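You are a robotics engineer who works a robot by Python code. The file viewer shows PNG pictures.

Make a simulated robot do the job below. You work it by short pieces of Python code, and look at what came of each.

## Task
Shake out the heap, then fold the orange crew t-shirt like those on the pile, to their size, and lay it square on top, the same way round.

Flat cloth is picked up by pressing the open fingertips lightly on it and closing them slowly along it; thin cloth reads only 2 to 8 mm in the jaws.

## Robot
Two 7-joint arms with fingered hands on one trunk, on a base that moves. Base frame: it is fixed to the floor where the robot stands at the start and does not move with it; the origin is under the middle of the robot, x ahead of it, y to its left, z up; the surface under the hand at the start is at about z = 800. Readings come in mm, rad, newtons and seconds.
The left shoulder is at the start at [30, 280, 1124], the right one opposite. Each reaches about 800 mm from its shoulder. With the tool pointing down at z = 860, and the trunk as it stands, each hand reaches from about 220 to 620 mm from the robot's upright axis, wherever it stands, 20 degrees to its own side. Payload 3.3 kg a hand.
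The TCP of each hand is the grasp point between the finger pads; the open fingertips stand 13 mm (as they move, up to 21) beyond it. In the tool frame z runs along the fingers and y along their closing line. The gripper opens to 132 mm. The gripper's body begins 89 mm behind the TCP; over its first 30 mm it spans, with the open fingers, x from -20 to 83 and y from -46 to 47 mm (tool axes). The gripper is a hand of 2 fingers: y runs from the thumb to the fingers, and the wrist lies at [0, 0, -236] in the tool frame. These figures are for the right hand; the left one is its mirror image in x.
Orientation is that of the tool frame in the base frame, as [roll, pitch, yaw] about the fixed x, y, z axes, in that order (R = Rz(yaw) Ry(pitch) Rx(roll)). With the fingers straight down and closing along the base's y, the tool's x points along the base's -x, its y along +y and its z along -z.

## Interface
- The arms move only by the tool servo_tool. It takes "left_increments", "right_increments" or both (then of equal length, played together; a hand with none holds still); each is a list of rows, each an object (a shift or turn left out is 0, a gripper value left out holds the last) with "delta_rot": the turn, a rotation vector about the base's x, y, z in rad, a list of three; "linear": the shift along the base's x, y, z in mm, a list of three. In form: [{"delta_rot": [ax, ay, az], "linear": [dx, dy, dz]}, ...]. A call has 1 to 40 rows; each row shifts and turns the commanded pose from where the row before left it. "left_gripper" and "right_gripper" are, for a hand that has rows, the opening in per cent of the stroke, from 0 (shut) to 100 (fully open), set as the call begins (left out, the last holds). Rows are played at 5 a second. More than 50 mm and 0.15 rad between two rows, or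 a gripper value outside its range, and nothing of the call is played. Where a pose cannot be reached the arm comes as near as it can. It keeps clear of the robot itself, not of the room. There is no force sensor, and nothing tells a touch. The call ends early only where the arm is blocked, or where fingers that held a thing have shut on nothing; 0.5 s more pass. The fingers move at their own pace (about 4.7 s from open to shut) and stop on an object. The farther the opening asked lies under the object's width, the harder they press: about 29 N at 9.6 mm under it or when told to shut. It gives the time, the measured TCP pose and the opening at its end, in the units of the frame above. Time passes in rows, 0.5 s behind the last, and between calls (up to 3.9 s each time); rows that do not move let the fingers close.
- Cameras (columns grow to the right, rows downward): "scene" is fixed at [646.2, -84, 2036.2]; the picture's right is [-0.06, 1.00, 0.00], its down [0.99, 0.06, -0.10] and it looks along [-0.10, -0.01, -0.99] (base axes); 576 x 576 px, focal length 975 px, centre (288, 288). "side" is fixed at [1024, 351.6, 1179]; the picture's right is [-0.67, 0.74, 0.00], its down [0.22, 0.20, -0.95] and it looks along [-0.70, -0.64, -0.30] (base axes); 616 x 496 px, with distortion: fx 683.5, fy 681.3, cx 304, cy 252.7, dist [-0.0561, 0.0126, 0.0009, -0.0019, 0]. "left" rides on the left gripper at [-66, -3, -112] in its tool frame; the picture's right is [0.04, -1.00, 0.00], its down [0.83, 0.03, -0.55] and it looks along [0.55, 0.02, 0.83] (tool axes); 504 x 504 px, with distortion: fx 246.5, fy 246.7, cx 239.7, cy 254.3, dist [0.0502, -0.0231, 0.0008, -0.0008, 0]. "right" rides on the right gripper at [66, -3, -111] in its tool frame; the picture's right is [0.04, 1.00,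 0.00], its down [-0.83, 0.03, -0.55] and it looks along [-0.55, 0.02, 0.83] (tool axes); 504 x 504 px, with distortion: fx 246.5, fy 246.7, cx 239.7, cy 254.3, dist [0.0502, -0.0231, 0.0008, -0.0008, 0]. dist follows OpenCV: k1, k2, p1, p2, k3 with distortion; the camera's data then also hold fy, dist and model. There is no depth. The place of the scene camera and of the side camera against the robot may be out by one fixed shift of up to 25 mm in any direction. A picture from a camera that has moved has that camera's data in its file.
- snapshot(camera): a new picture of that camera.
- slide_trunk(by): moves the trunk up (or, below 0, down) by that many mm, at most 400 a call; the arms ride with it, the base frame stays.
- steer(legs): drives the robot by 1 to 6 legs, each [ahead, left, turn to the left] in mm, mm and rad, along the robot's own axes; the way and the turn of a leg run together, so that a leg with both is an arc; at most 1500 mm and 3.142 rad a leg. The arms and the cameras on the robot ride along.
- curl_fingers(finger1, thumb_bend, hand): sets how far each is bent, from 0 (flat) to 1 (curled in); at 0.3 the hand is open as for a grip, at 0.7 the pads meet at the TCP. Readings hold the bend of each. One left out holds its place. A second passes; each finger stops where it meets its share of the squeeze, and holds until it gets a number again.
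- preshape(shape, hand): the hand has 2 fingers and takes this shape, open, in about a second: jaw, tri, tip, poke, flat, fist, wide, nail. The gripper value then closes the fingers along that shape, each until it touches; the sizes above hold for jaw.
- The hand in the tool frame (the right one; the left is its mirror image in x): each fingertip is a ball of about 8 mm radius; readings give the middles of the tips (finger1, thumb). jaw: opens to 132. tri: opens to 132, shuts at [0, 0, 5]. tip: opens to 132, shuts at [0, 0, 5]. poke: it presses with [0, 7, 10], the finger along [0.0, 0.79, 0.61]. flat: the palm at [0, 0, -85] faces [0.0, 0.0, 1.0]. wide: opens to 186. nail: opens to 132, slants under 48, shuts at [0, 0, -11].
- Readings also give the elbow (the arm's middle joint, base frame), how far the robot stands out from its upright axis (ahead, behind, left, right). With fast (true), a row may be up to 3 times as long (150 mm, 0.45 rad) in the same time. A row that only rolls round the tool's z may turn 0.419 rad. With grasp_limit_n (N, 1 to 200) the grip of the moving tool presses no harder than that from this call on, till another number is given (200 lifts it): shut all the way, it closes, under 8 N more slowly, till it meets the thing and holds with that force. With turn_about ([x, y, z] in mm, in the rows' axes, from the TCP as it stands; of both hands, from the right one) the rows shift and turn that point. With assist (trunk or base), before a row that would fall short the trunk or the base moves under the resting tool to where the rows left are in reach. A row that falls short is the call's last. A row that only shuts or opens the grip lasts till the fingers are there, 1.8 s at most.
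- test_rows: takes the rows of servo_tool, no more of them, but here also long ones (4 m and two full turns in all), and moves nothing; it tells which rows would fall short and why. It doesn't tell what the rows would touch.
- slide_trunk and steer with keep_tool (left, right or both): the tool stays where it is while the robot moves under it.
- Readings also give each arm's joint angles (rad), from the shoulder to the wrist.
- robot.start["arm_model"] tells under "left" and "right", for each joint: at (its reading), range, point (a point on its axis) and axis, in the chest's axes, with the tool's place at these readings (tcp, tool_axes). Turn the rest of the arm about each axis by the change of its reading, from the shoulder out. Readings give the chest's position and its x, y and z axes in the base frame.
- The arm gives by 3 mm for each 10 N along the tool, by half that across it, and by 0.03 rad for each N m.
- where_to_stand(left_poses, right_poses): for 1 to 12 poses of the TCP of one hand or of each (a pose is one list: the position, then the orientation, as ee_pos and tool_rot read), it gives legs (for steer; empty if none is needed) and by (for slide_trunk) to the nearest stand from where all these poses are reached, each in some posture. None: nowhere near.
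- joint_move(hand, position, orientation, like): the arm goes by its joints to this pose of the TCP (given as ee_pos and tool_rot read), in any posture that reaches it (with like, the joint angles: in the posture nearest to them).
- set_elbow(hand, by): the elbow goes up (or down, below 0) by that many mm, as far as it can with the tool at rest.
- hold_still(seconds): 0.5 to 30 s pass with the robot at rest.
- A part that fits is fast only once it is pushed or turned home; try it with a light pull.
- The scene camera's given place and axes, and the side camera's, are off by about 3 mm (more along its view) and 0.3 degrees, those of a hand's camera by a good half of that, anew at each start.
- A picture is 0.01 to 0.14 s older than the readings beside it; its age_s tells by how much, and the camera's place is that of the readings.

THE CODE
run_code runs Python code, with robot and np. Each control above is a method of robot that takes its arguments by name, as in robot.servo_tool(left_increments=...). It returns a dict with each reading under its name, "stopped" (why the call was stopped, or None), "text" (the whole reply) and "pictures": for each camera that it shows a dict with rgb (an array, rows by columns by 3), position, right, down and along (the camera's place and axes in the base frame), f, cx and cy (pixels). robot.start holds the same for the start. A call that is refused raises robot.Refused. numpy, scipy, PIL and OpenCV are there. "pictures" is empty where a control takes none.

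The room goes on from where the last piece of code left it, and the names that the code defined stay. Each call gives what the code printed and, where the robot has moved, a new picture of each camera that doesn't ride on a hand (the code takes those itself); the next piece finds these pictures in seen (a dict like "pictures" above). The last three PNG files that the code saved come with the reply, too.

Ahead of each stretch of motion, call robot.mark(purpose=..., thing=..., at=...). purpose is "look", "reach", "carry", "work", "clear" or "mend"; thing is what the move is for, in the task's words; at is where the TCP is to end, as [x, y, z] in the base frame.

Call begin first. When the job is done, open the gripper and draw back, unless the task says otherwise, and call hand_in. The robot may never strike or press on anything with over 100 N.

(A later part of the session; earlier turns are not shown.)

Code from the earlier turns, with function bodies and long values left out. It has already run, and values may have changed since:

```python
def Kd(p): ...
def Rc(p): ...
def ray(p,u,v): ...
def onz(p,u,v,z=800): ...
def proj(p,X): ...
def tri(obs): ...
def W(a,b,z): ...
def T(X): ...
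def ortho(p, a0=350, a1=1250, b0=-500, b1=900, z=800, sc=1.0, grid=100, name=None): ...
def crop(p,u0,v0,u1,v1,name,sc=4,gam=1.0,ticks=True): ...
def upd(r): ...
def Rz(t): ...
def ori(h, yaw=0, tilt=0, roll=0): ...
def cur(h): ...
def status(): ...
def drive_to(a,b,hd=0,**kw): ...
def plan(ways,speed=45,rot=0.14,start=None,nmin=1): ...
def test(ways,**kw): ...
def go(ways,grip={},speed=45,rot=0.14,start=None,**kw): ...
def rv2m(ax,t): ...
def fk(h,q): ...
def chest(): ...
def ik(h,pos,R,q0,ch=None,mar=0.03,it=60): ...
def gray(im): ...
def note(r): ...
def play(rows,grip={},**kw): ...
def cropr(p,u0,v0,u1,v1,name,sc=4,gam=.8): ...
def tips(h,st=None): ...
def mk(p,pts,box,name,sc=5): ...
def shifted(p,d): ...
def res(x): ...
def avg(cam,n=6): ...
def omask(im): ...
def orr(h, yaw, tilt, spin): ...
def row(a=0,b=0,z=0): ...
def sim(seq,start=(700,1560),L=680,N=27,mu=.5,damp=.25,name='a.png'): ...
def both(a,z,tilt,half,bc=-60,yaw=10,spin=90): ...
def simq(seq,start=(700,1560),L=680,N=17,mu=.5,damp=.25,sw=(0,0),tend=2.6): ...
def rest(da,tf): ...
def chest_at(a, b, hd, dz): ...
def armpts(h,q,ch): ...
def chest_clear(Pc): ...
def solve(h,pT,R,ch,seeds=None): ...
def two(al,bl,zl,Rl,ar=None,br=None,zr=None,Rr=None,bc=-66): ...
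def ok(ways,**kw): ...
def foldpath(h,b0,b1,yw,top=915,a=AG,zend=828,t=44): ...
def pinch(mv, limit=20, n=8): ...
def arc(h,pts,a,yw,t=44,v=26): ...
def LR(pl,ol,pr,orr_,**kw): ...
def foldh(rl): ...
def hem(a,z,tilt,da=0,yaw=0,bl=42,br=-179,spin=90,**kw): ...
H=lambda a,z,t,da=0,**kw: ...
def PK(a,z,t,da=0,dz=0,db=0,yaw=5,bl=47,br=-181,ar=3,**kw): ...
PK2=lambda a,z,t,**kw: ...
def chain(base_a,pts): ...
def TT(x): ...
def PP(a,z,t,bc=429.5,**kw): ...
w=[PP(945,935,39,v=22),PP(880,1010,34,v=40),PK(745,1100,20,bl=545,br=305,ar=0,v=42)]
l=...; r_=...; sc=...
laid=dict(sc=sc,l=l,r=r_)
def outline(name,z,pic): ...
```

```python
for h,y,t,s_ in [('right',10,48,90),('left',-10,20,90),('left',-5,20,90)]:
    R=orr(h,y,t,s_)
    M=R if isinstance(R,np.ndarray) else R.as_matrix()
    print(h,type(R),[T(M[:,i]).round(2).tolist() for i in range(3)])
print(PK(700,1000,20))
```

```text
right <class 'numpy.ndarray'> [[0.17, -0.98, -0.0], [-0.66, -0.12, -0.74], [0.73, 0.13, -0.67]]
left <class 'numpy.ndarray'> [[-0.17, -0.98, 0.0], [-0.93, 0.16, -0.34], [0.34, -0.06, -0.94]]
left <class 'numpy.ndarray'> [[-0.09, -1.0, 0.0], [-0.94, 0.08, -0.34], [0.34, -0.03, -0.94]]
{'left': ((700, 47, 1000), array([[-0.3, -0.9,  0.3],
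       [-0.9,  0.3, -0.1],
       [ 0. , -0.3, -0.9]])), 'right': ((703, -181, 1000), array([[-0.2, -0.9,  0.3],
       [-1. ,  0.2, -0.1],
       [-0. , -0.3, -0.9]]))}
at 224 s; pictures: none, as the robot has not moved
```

```python
def off(ways,da,db):
    out=[]
    for w in ways:
        w=dict(w)
        for h in('left','right'):
            if h in w: p,R=w[h]; w[h]=((p[0]+da,p[1]+db,p[2]),R)
        out.append(w)
    return out
RL=orr('left',-10,20,90); RR=orr('right',12,48,90)
chainR=[{'left':((655,350,990),RL),'right':((590,270,915),RR)},
        {'right':((662,281,868),RR)},
        {'left':((655,318,872),RL)},
        {'left':((688,345,955),orr('left',-10,5,90))},
        {'right':((645,355,872),RR)},
        {'right':((570,330,930),RR)}]
for ba,bb in [(190,320),(160,330),(200,300),(130,340)]:
    print(ba,bb,ok(off(chainR,254.4-ba,424.1-bb)))
crop(laid['r'],300,100,410,200,'a.png',9,1.0)
crop(laid['l'],65,95,175,195,'b.png',9,1.0)
```

```text
190 320 (False, "left hand would fall short: row 12, 13 (row 12: the arm would meet the robot's body; short by 10.0 mm and 0.035 rad; no clear posture reaches the last pose from here; it  | right hand would fall short: row 15, 17, 18 (row 15: the arm would meet the robot's body; short by 6.0 mm and 0.0 rad; another posture of the arm reaches the last pose; w")
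160 330 (False, "left hand would fall short: row 11, 12, 13 (row 11: the arm would meet the robot's body; short by 30.0 mm and 0.087 rad; no clear posture reaches the last pose from here;")
200 300 (False, "left hand would fall short: row 14 (row 14: the arm would meet the robot's body; short by 9.0 mm and 0.017 rad; the last pose is in reach with the trunk moved by 100.0 mm | right hand would fall short: row 6, 16, 19 (row 6: the arm would meet the robot's body; short by 18.0 mm and 0.035 rad; another posture of the arm reaches the last pose; ")
130 340 (False, "left hand would fall short: row 5, 10, 11, 12, 13 (row 5: the arm would meet the robot's body; short by 18.0 mm and 0.017 rad; no clear posture reaches the last pose from")
at 224 s; pictures: scene, side, a.png, b.png
```

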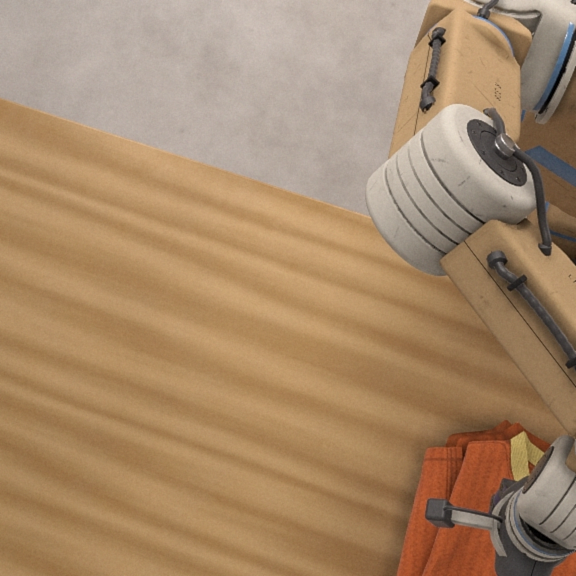

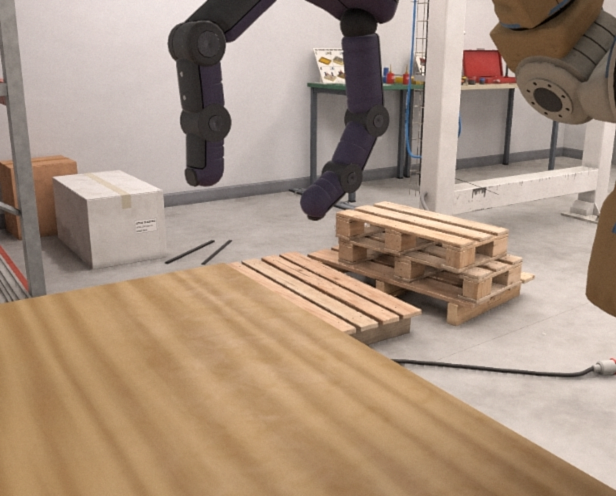

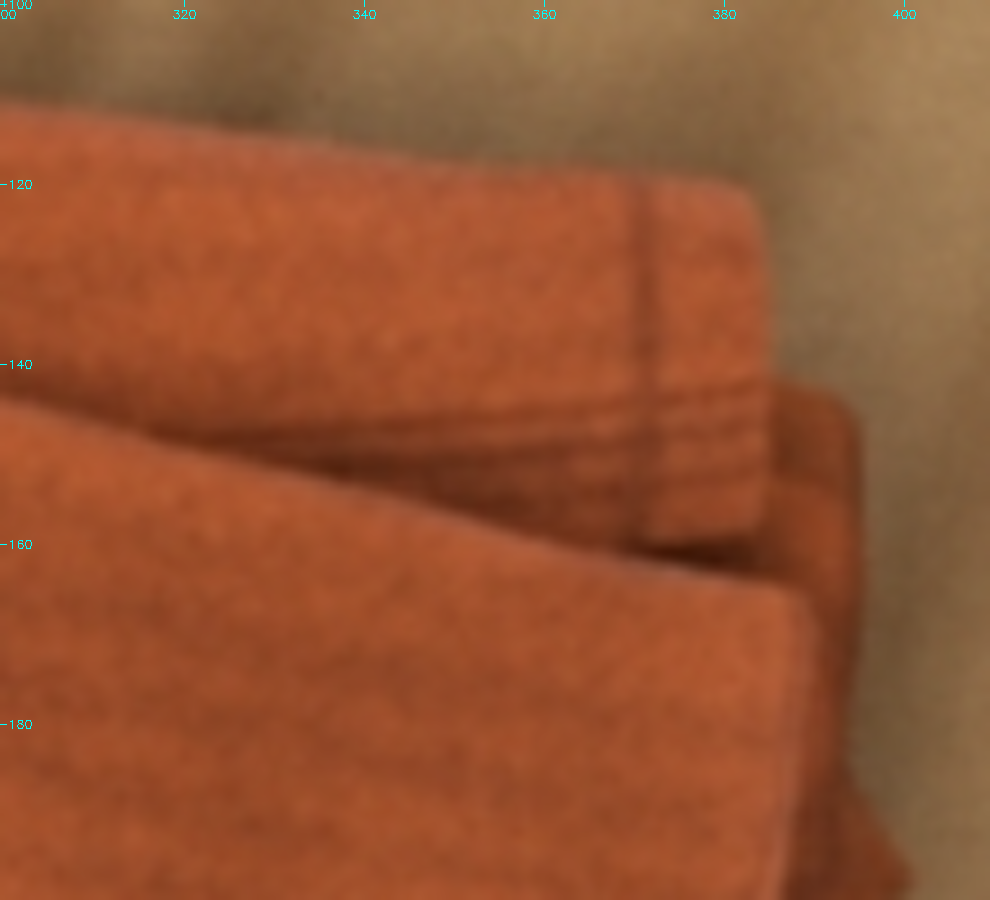

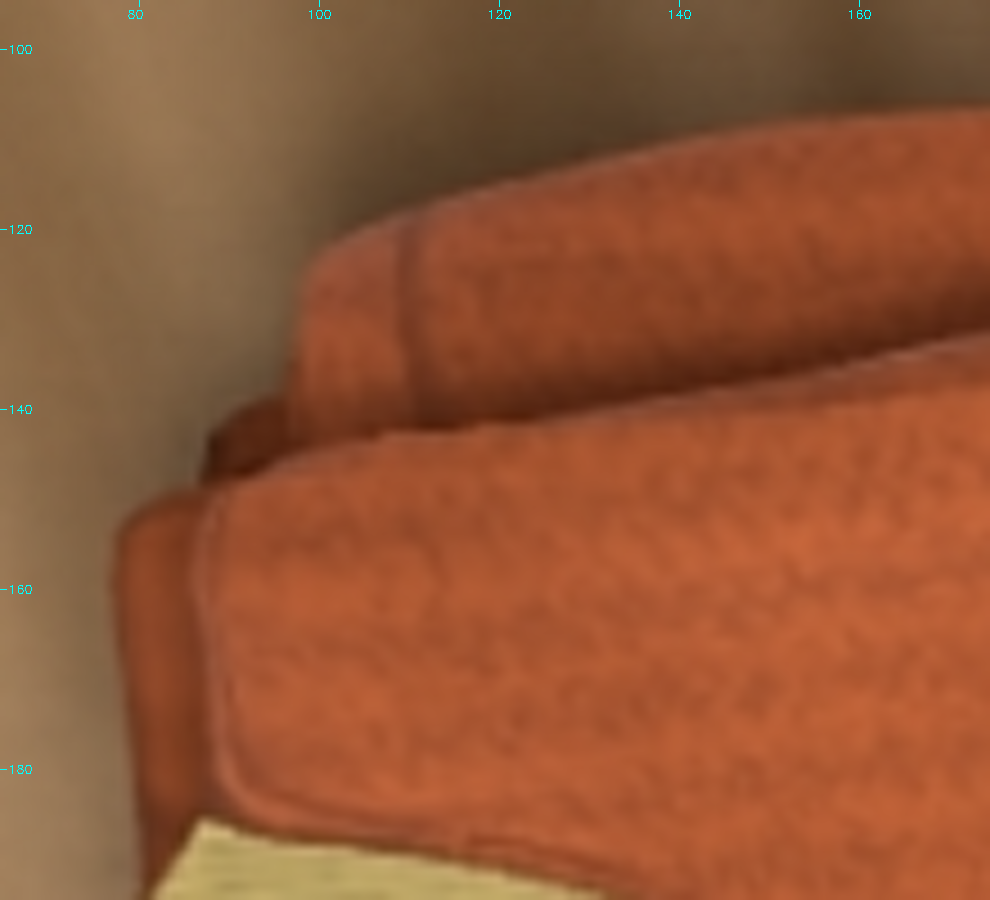

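```python
def O(h,yaw,tilt,roll,spin=90):
    sg=1 if h=='left' else -1
    return ori(h,yaw,tilt,roll)@Rz(np.radians(sg*spin))
def full(ways):
    rows=plan(ways)
    return robot.test_rows(**{h+'_increments':v for h,v in rows.items()})['text'],len(rows['left'] if 'left' in rows else rows['right'])
def chR(ly,lt,lr,ry,rt,rr,lt2=5):
    RL=O('left',ly,lt,lr); RR=O('right',ry,rt,rr)
    return [{'left':((655,380,990),RL),'right':((590,250,915),RR)},
        {'right':((662,281,868),RR)},
        {'left':((655,320,872),RL)},
        {'left':((688,350,955),O('left',ly,lt2,lr))},
        {'right':((645,355,872),RR)},
        {'right':((570,320,930),RR)}]
print(full(off(chR(-10,20,0,12,48,0),64,104)))
for par in [(-5,20,-20,25,48,0),(0,15,-25,30,48,0),(0,10,-30,35,48,0),(0,10,-15,40,50,0)]:
    for ba,bb in [(190,320),(230,340),(150,340)]:
        print(par,ba,bb,ok(off(chR(*par),254.4-ba,424.1-bb)))
```

```text
("left hand would fall short: row 13, 14 (row 13: the arm would meet the robot's body; short by 5.0 mm and 0.017 rad; no clear posture reaches the last pose from here; it does with the base 100.0 mm ahead and 0.0 to the left; it does with the tool turned by [-0.105, -0.244, 0.0] rad about the base axes; with assist the robot looks for a place from which the rows are in reach)\nright hand would fall short: row 16, 18, 19 (row 16: the arm would meet the robot's body; short by 9.0 mm and 0.0 rad; another posture of the arm reaches the last pose; with assist the robot looks for a place from which the rows are in reach)\nleft fingertips at the last pose, as now bent (base frame): [[812.0, 265.0, 947.0], [875.0, 236.0, 954.0]]\nright fingertips at the last pose, as now bent (base frame): [[702.0, 252.0, 900.0], [748.0, 250.0, 953.0]]", 19)
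(-5, 20, -20, 25, 48, 0) 190 320 (True, 'every row is in reach')
(-5, 20, -20, 25, 48, 0) 230 340 (False, 'right hand would fall short: row 6, 20 (row 6: joint 4 at its end (1 is at the shoulder); short by 26.0 mm and 0.07 rad; another posture of the arm reaches the last pose;')
(-5, 20, -20, 25, 48, 0) 150 340 (True, 'every row is in reach')
(0, 15, -25, 30, 48, 0) 190 320 (True, 'every row is in reach')
(0, 15, -25, 30, 48, 0) 230 340 (False, 'right hand would fall short: row 6 (row 6: joint 4 at its end (1 is at the shoulder); short by 27.0 mm and 0.07 rad; another posture of the arm reaches the last pose; wit')
(0, 15, -25, 30, 48, 0) 150 340 (True, 'every row is in reach')
(0, 10, -30, 35, 48, 0) 190 320 (True, 'every row is in reach')
(0, 10, -30, 35, 48, 0) 230 340 (False, 'right hand would fall short: row 6 (row 6: joint 4 at its end (1 is at the shoulder); short by 26.0 mm and 0.087 rad; another posture of the arm reaches the last pose; wi')
(0, 10, -30, 35, 48, 0) 150 340 (True, 'every row is in reach')
(0, 10, -15, 40, 50, 0) 190 320 (True, 'every row is in reach')
(0, 10, -15, 40, 50, 0) 230 340 (False, 'right hand would fall short: row 6 (row 6: joint 4 at its end (1 is at the shoulder); short by 27.0 mm and 0.087 rad; another posture of the arm reaches the last pose; wi')
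(0, 10, -15, 40, 50, 0) 150 340 (True, 'every row is in reach')
at 224 s; pictures: scene, side
```

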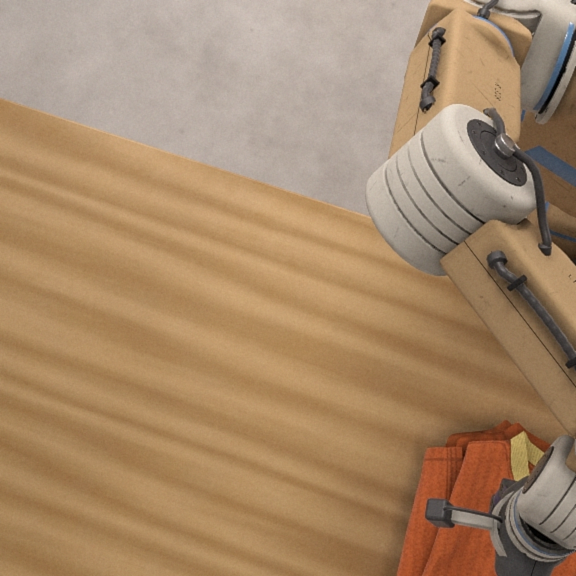

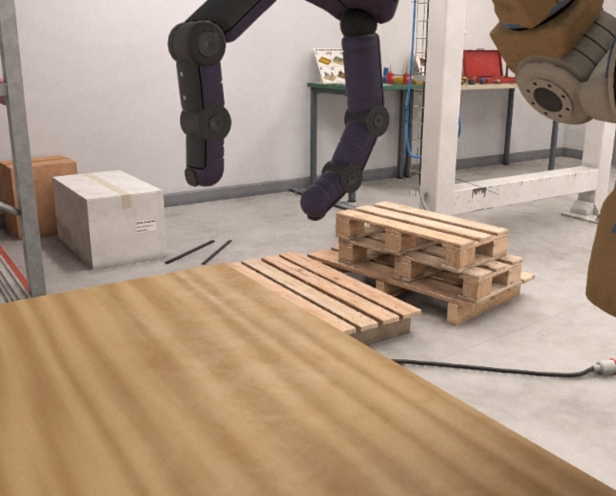

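```python
def chR2(ly,lt,lr,ry,rt,rr,lt2):
    RL=O('left',ly,lt,lr); RR=O('right',ry,rt,rr)
    return [{'left':((655,380,990),RL),'right':((612,250,905),RR)},
        {'right':((662,281,868),RR)},
        {'left':((652,320,872),RL)},
        {'left':((688,350,955),O('left',ly,lt2,lr))},
        {'right':((645,355,872),RR)},
        {'right':((600,330,915),RR)}]
for par in [(-5,20,-22,25,46,0,15),(0,15,-25,30,46,0,12),(-10,25,-20,25,46,0,20)]:
    for ba,bb in [(150,429),(165,429),(180,429),(195,429)]:
        print(par,ba,bb,ok(off(chR2(*par),254.4-ba,424.1-bb)))
```

```text
(-5, 20, -22, 25, 46, 0, 15) 150 429 (False, "left hand would fall short: row 12, 13 (row 12: the arm would meet the robot's body; short by 10.0 mm and 0.017 rad; no clear posture reaches the last pose from here; it ")
(-5, 20, -22, 25, 46, 0, 15) 165 429 (True, 'every row is in reach')
(-5, 20, -22, 25, 46, 0, 15) 180 429 (True, 'every row is in reach')
(-5, 20, -22, 25, 46, 0, 15) 195 429 (True, 'every row is in reach')
(0, 15, -25, 30, 46, 0, 12) 150 429 (False, "left hand would fall short: row 13 (row 13: the arm would meet the robot's body; short by 32.0 mm and 0.017 rad; no clear posture reaches the last pose from here; it does")
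(0, 15, -25, 30, 46, 0, 12) 165 429 (True, 'every row is in reach')
(0, 15, -25, 30, 46, 0, 12) 180 429 (True, 'every row is in reach')
(0, 15, -25, 30, 46, 0, 12) 195 429 (True, 'every row is in reach')
(-10, 25, -20, 25, 46, 0, 20) 150 429 (False, "left hand would fall short: row 13 (row 13: the arm would meet the robot's body; short by 4.0 mm and 0.0 rad; the last pose is in reach with the trunk moved by 50.0 mm; w")
(-10, 25, -20, 25, 46, 0, 20) 165 429 (True, 'every row is in reach')
(-10, 25, -20, 25, 46, 0, 20) 180 429 (True, 'every row is in reach')
(-10, 25, -20, 25, 46, 0, 20) 195 429 (True, 'every row is in reach')
at 224 s; pictures: scene, side
```

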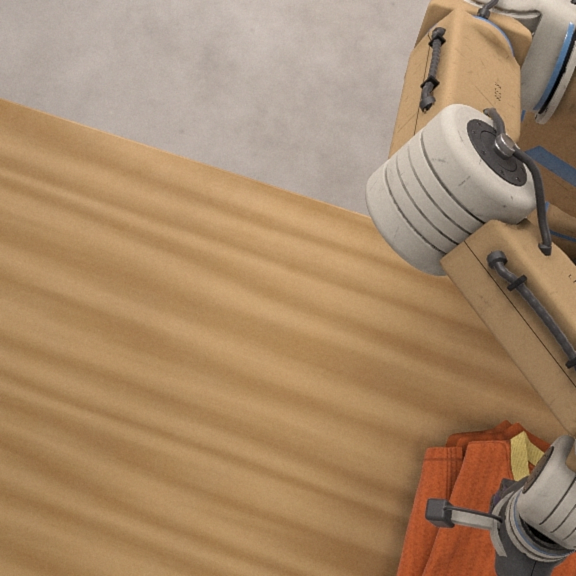

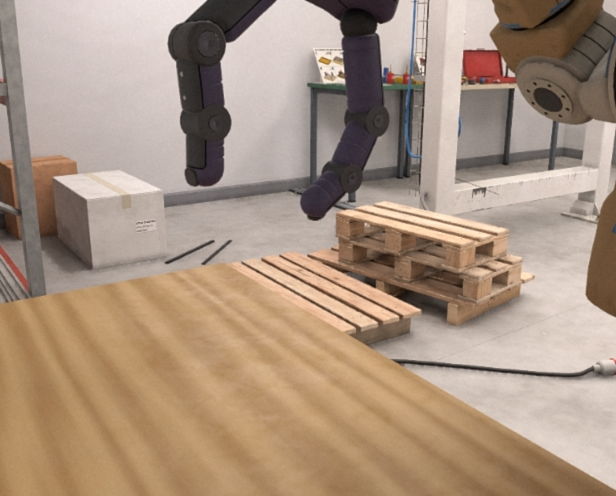

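```python
robot.mark(purpose="mend", thing="t-shirt's loose right side flap", at=W(612,252,905).tolist())
r=drive_to(190,429)
RL=O('left',-5,20,-22); RR=O('right',25,46,0)
w=[{'left':((645,385,975),RL),'right':((612,252,905),RR),'v':36}]
t=ok(w);print(t)
if t[0]:
    r=go(w,grip={'left':28,'right':24})
status()
sc=avg('scene',3); l=avg('left',3); r_=avg('right',3)
crop(l,0,0,504,504,'l.png',2,1.0); crop(r_,0,0,504,504,'r.png',2,1.0)
```

```text
(True, 'every row is in reach')
>> left joints allow a turn about the tool's z of: [3.316, -3.316] | right joints allow a turn about the tool's z of: [3.491, -2.269]
left T [646.1 383.8 974.3] dir [0.28, -0.4, -0.87] close [-0.94, 0.08, -0.34] w 37.2 q [2.06, 0.04, -1.83, 1.54, -0.9, 0.16, -0.1] elbow [ 483.7  696.6 1268. ]
right T [611.3 250.9 904.5] dir [0.65, 0.31, -0.69] close [-0.63, -0.29, -0.72] w 31.7 q [1.96, 0.77, -2.12, 2.43, -0.76, -0.77, -0.61] elbow [ 435.7  -34.8 1210. ]
base [186.3 428.9   0. ] 0.2 chest [ 202.3  428.9 1146.1] trunk [-427.0, 334.0] t 227.5 stopped None
at 228 s; pictures: scene, side, l.png, r.png
```

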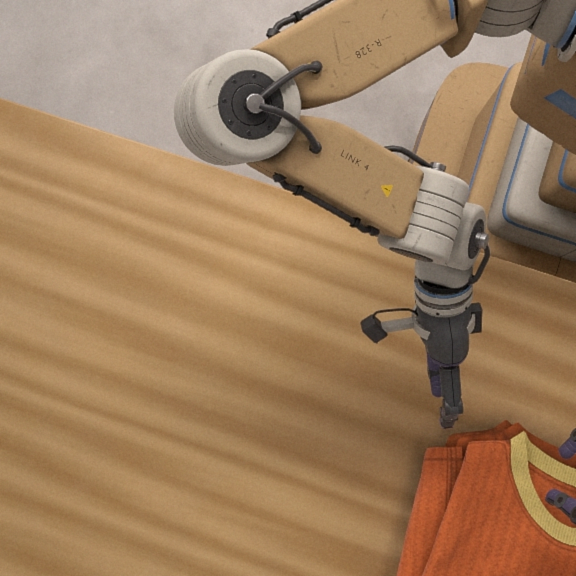

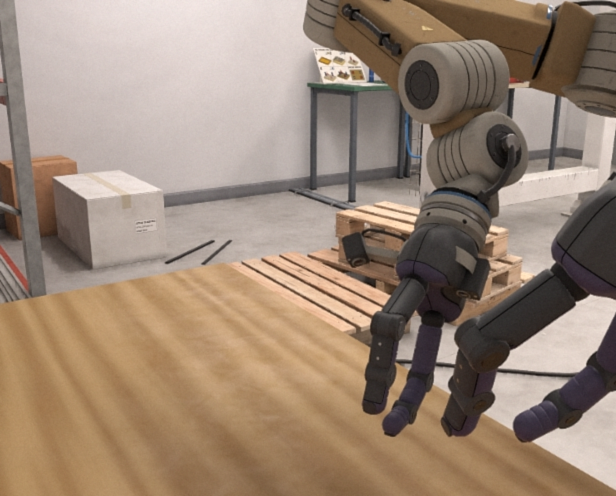

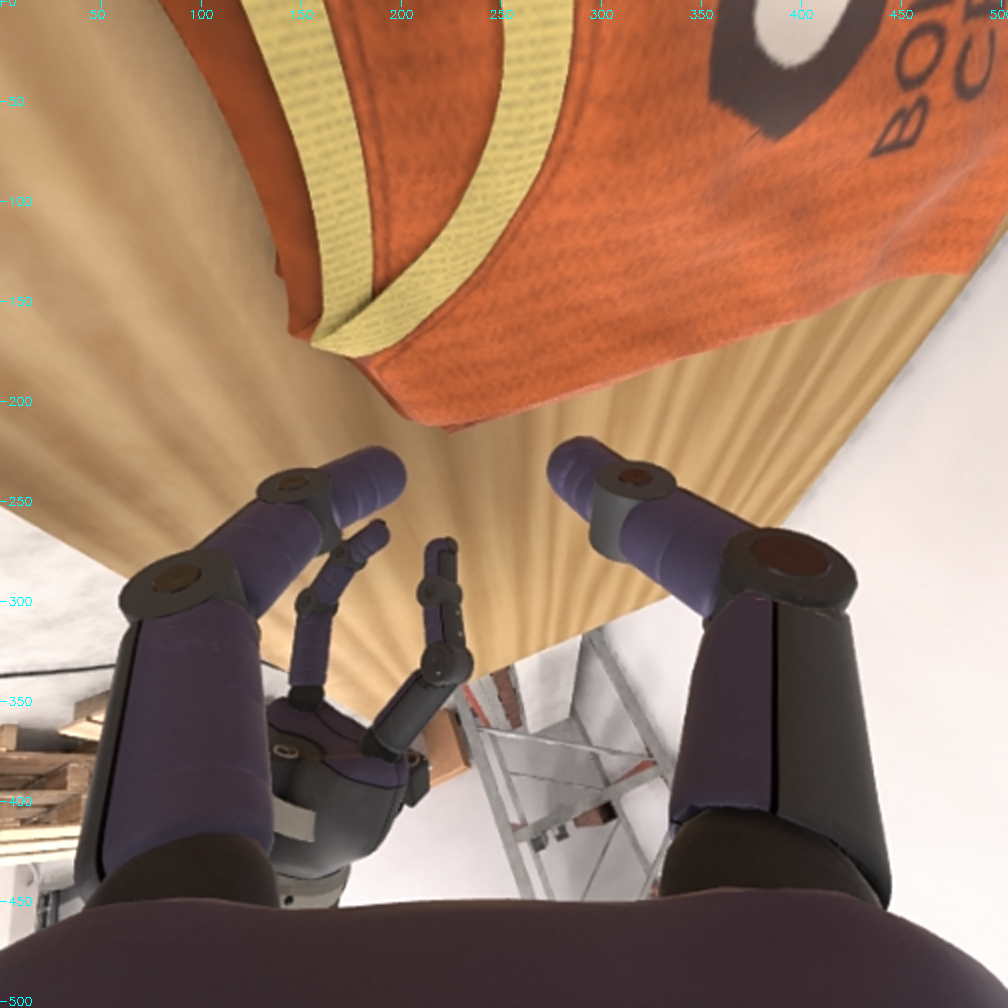

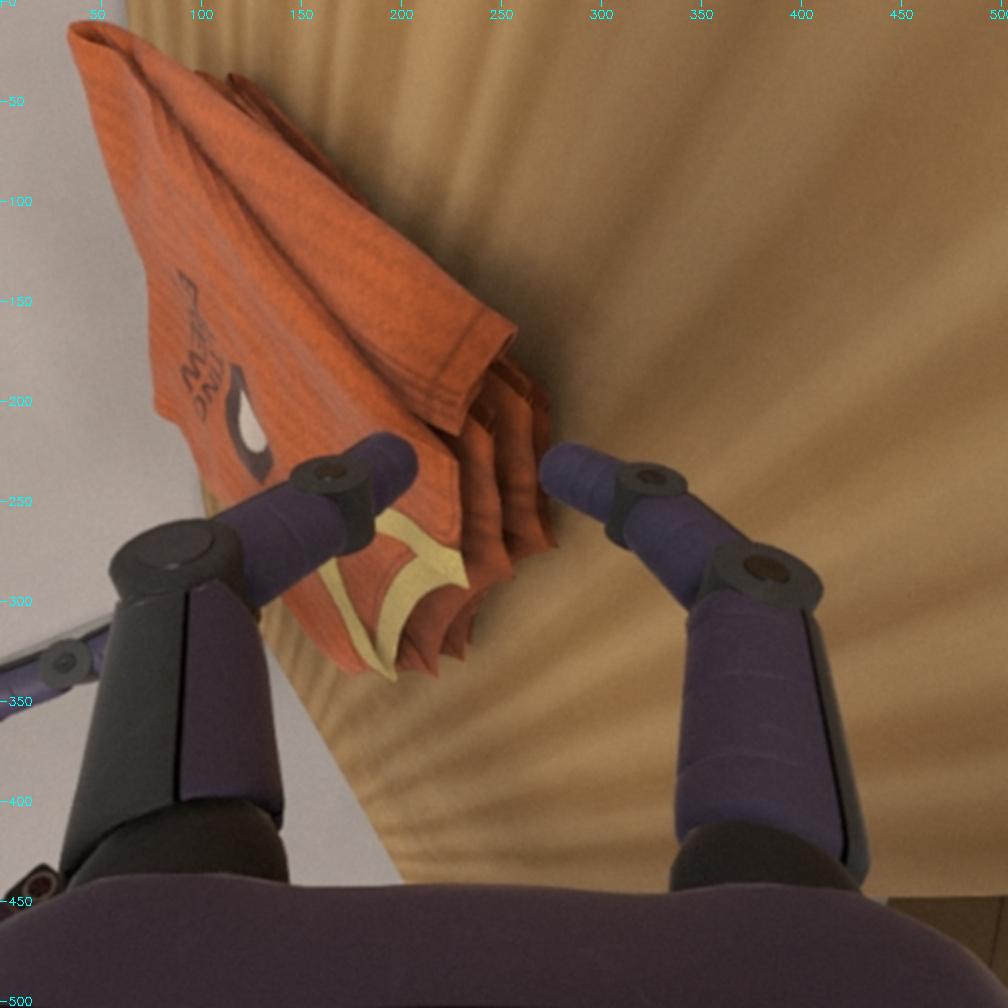

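```python
r_=avg('right',6)
preR=dict(sc=sc,l=l,r=r_)
from PIL import Image
crop(r_,190,140,300,300,'a.png',7,0.75)
crop(sc,410,405,540,500,'b.png',8,0.9)
crop(l,130,140,290,230,'c.png',7,1.0)
```

```text
at 228 s; pictures: a.png, b.png, c.png
```

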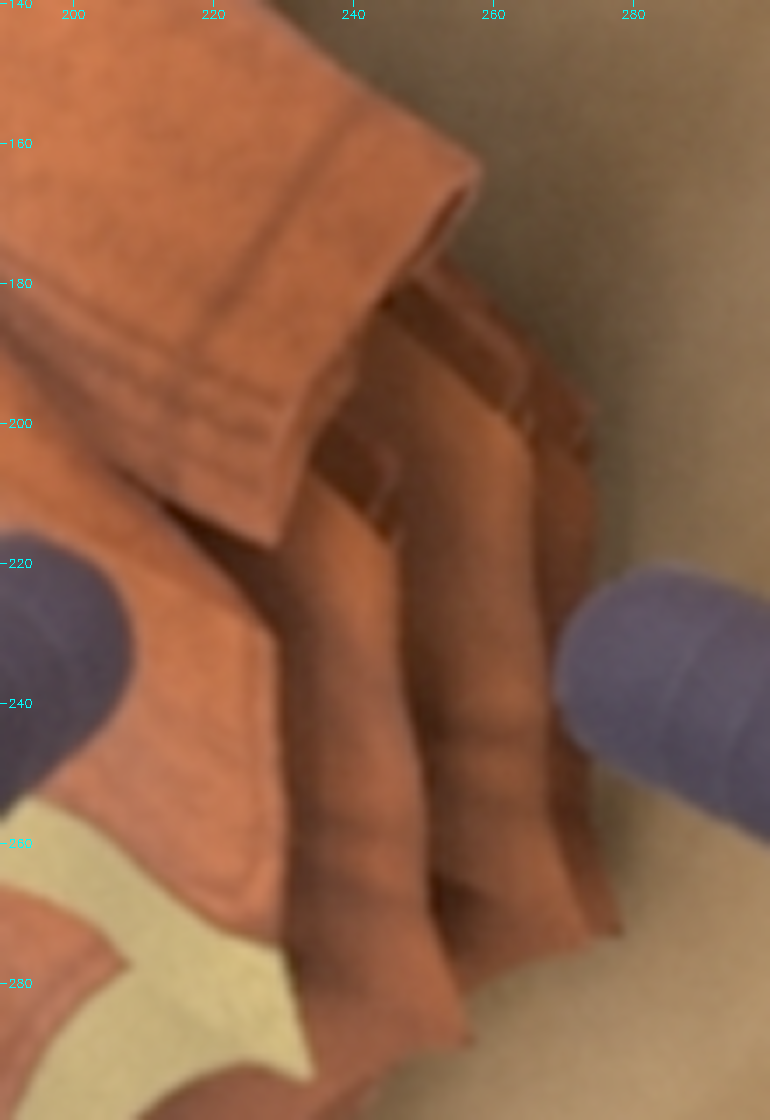

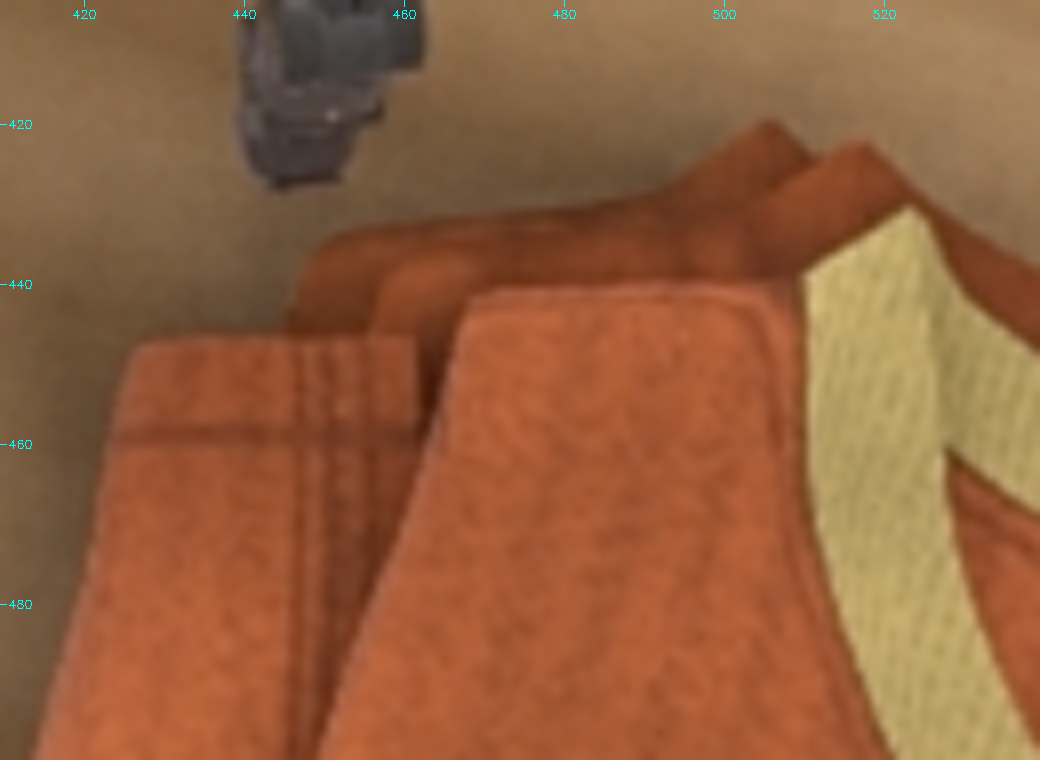

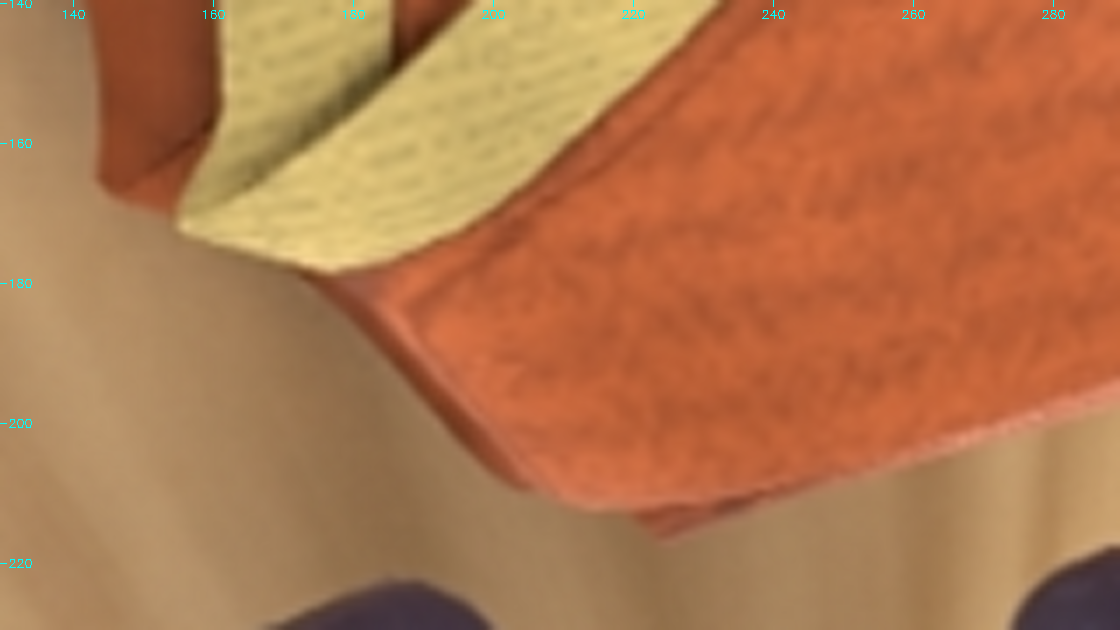

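```python
r0=laid['r']
P={}
for nm,obs in dict(
  flap_corner=[(sc,461.5,446.5),(r_,229,217.5),(r0,384,158.5)],
  flap_seam1=[(sc,447,446.5),(r_,231.5,198),(r0,385.5,142.5)],
  flap_seam_hemline=[(sc,446.5,459),(r_,217.5,190),(r0,371.5,143.5)],
  fold_corner=[(sc,426,447.5),(r_,258,164),(r0,383,121)],
  shoulder=[(sc,468,442),(r_,229,230.5),(r0,388,166)],
  collar_base=[(sc,510,439),(r_,230,275),(l,176,178)],
  collar_tip=[(sc,523.5,430),(r_,234.5,293.5),(l,155,171.5)],
  pile_sh=[(sc,459,438),(r_,246,217)],
  pile_tip=[(sc,517,422),(r_,257,288),(l,144,166)],
  pile2_sh=[(sc,449,435),(r_,265,204)],
  pile2_tip=[(sc,505.5,419),(r_,278.5,273)],
  hem_body=[(sc,462,452),(r_,234,201)]).items():
    X,e=TT(tri(obs)); P[nm]=X; print(nm,X,e)
print([T(x).round(1) for x in tips('right')],[T(x).round(1) for x in tips('left')])
```

```text
flap_corner [652.8 291.9 863.3] [1.3, 0.7, 1.5]
flap_seam1 [658.1 275.9 862.8] [1.2, 0.6, 1.3]
flap_seam_hemline [671.9 279.1 865. ] [1.4, 0.5, 1.4]
fold_corner [666.7 257.3 836. ] [1.5, 1.0, 1.9]
shoulder [645.6 297.8 866.8] [1.0, 0.3, 1.1]
collar_base [627.5 347.1 858.1] [1.9, 1.6, 2.0]
collar_tip [613.1 359.6 858.7] [2.3, 1.8, 1.9]
pile_sh [645.8 288.9 851.3] [0.5, 0.5]
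pile_tip [604.9 354.4 837.8] [2.3, 1.4, 2.0]
pile2_sh [645.7 279.8 833.8] [0.2, 0.2]
pile2_tip [604.9 343.6 814.2] [0.9, 0.9]
hem_body [663.5 294.9 846.5] [4.8, 4.8]
[array([599.5, 246. , 883.6]), array([629.6, 258.9, 918.2])] [array([622.7, 383.5, 961.1]), array([673.1, 378.8, 978.8])]
at 228 s; pictures: none, as the robot has not moved
```

```python
def axes(R): return [T(R[:,i]) for i in range(3)]
def tcp_for_lower(R,tip,w):
    x,y,z=axes(R)
    return np.array(tip)-(w/2+8.5)*y-5*z
RL=O('left',-10,35,-22); RR=O('right',25,46,0)
print(axes(RL))
pL_in=tcp_for_lower(RL,(651,321,859),32); pL_pre=tcp_for_lower(RL,(620,326,860),32)
print(pL_pre,pL_in)
w=[{'left':((635,345,915),RL),'right':((646,272,871),RR),'v':24},
   {'left':(tuple(pL_pre),RL),'right':((661.7,279.5,867.5),RR),'v':14}]
rest=[{'left':(tuple(pL_in),RL)},{'left':((690,350,955),O('left',-5,15,-22))},{'right':((645,355,872),RR)}]
t=ok(w+rest);print(t)
if t[0]:
    robot.mark(purpose="mend", thing="t-shirt's loose right side flap", at=W(661.7,279.5,867.5).tolist())
    r=go(w,grip={'left':24})
    status()
    print([T(x).round(1) for x in tips('right')],[T(x).round(1) for x in tips('left')])
    sc=avg('scene',3); l=avg('left',3); r_=avg('right',4)
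    crop(r_,130,130,350,330,'r.png',5,0.8); crop(l,130,130,350,350,'l.png',4,1.0); crop(sc,400,380,560,520,'b.png',6,0.9)
```

```text
[array([-0.4, -0.9,  0.3]), array([-0.8,  0.1, -0.6]), array([ 0.5, -0.5, -0.8])]
[637.5 324.8 877.9] [668.5 319.8 876.9]
(True, 'every row is in reach')
>> left joints allow a turn about the tool's z of: [1.047, -4.014] | right joints allow a turn about the tool's z of: [3.84, -2.269]
left T [637.4 325.4 878.7] dir [0.46, -0.46, -0.76] close [-0.81, 0.14, -0.58] w 31.7 q [1.86, -0.13, -2.0, 1.62, -0.69, -0.36, -0.16] elbow [ 497.3  648.4 1204. ]
right T [663.7 279.6 867.8] dir [0.65, 0.3, -0.69] close [-0.63, -0.29, -0.72] w 31.7 q [1.82, 0.64, -2.11, 2.15, -0.6, -0.74, -0.78] elbow [ 465.5   -2.3 1182. ]
base [186.3 428.9   0. ] 0.2 chest [ 202.3  428.8 1145.1] trunk [-427.0, 334.0] t 230.1 stopped None
[array([651.9, 274.5, 847. ]), array([682. , 287.6, 881.4])] [array([621.1, 327.2, 862.8]), array([659.5, 320. , 889.3])]
at 230 s; pictures: scene, side, r.png, l.png, b.png
```

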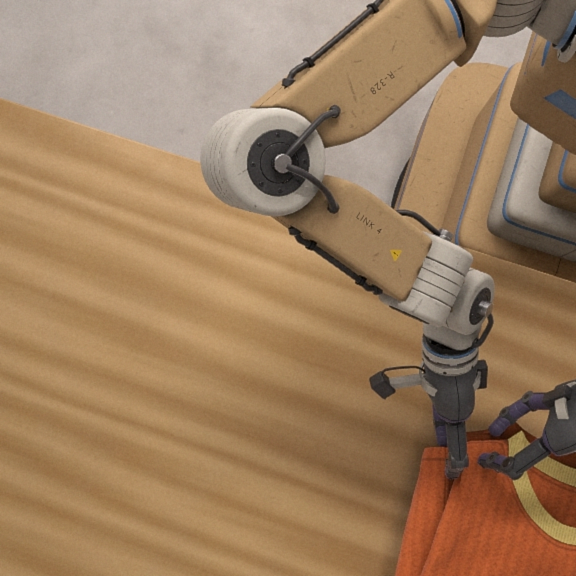

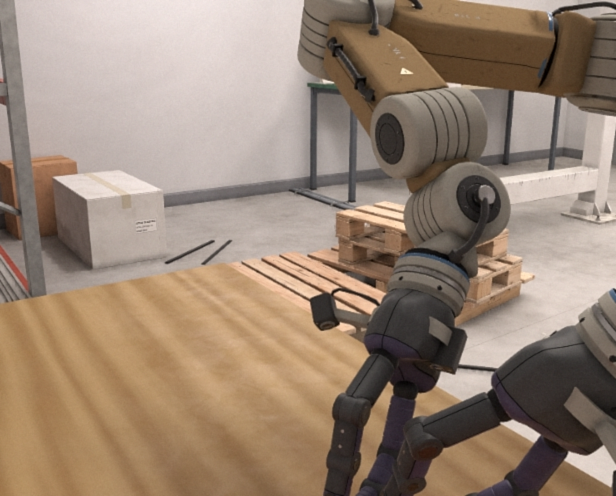

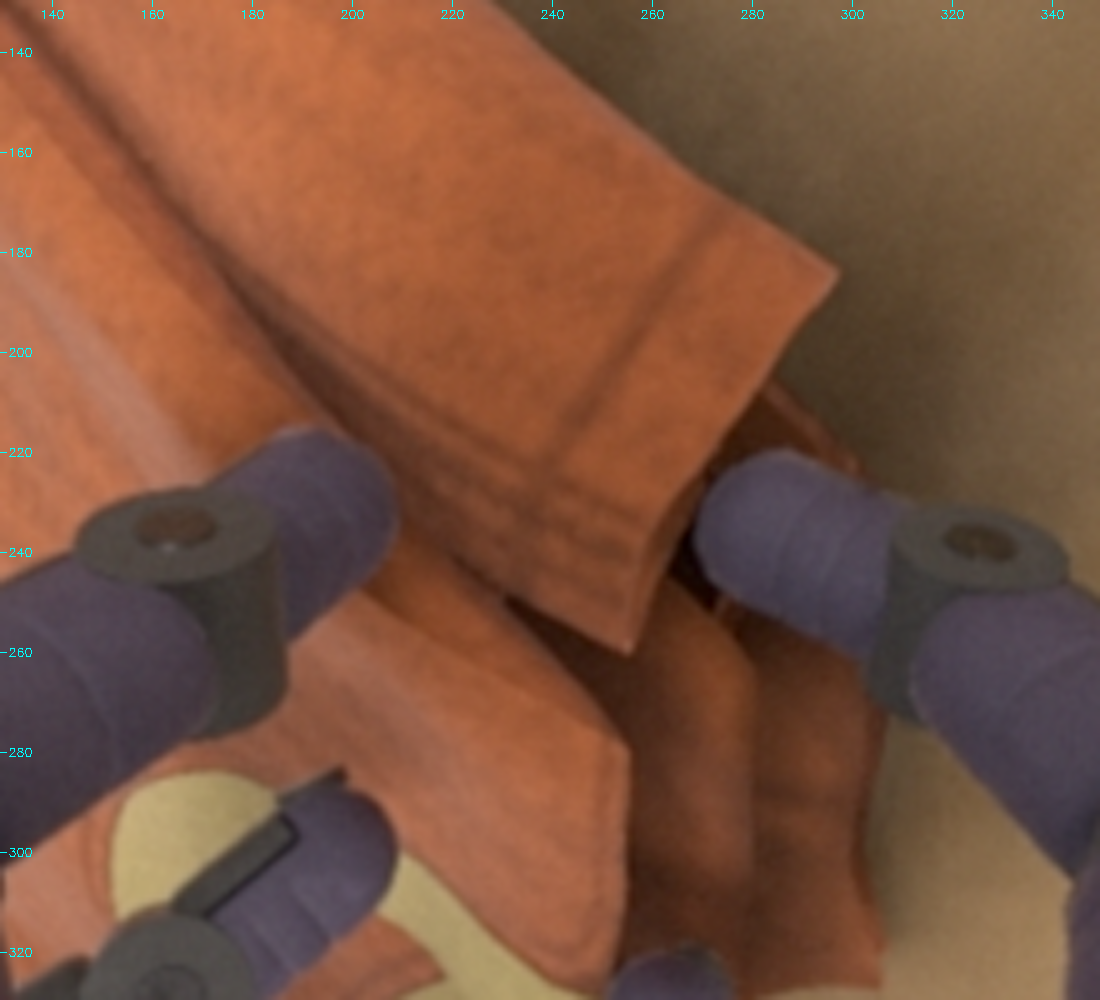

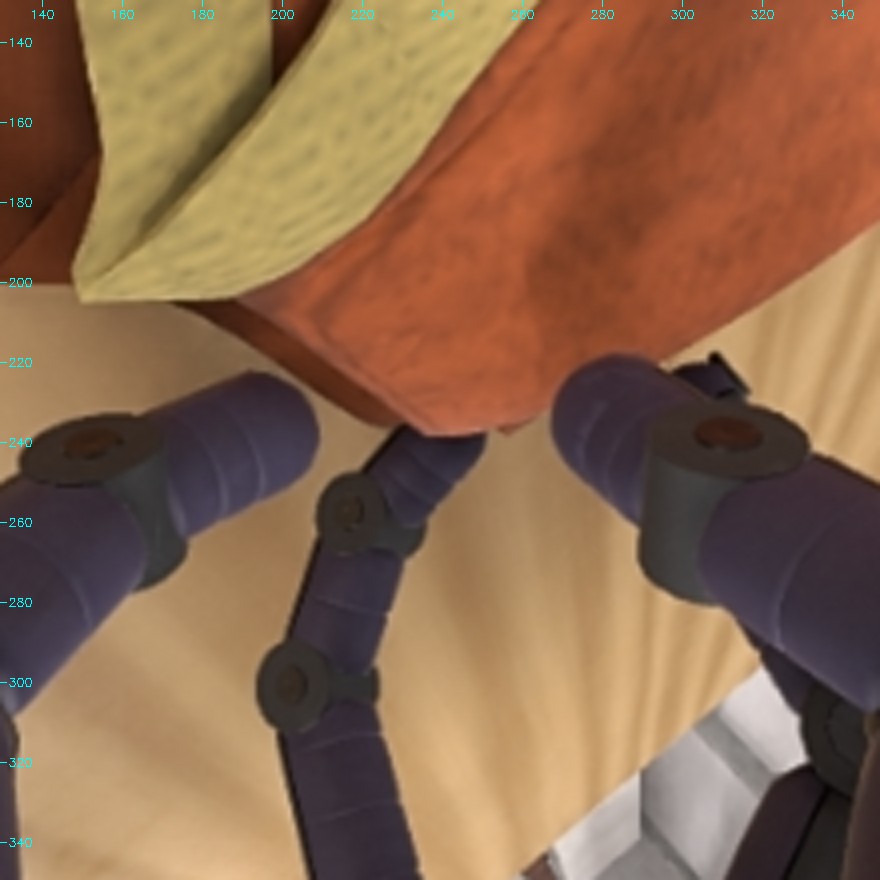

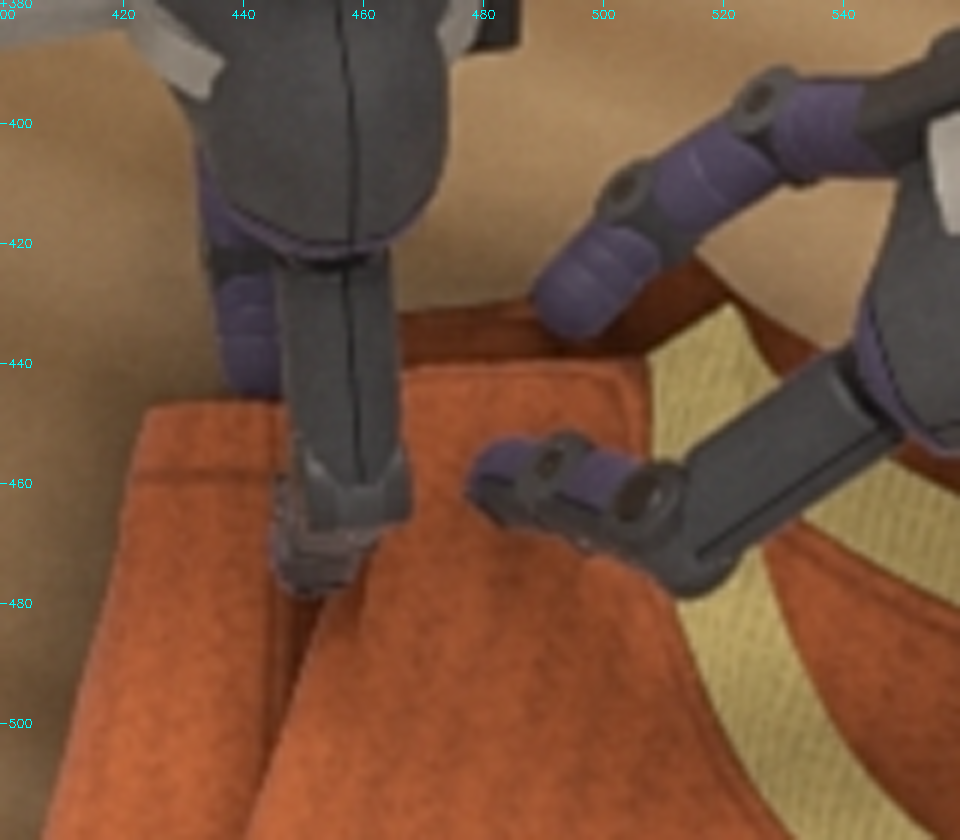

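```python
def Ltip(p,w=32): return tuple(tcp_for_lower(RL,p,w)+np.array([-1,-1.5,-2]))
w=[{'left':(Ltip((623,326,855)),RL),'right':(None,None),'n':2},
   {'left':(Ltip((638,323,857)),RL),'n':3},
   {'left':(Ltip((652,321,859.5)),RL),'n':3}]
t=ok(w);print(t)
if t[0]:
    r=go(w,grip={'right':0},grasp_limit_n=15)
    status()
    print([T(x).round(1) for x in tips('right')],[T(x).round(1) for x in tips('left')])
    sc=avg('scene',3); l=avg('left',3); r_=avg('right',4)
    crop(r_,130,150,350,370,'r.png',4,0.8); crop(l,130,130,350,350,'l.png',4,1.0); crop(sc,400,380,560,520,'b.png',6,0.9)
```

```text
(True, 'every row is in reach')
>> left joints allow a turn about the tool's z of: [0.873, -4.363] | right joints allow a turn about the tool's z of: [3.84, -2.269]
left T [667.1 317.6 878.6] dir [0.45, -0.47, -0.76] close [-0.81, 0.14, -0.57] w 31.5 q [1.83, -0.15, -2.01, 1.45, -0.64, -0.26, -0.26] elbow [ 497.8  642.4 1195. ]
right T [663.5 279.6 868. ] dir [0.65, 0.3, -0.69] close [-0.63, -0.29, -0.72] w 0.0 q [1.82, 0.64, -2.11, 2.15, -0.6, -0.73, -0.78] elbow [ 465.5   -2.3 1181. ]
base [186.3 428.9   0. ] 0.2 chest [ 201.3  428.8 1145.1] trunk [-427.0, 334.0] t 232.4 stopped None
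[array([661.7, 278.8, 855. ]), array([671.2, 282.7, 867.9])] [array([649.1, 319. , 858.9]), array([689.3, 312.2, 889. ])]
at 233 s; pictures: scene, side, r.png, l.png, b.png
```

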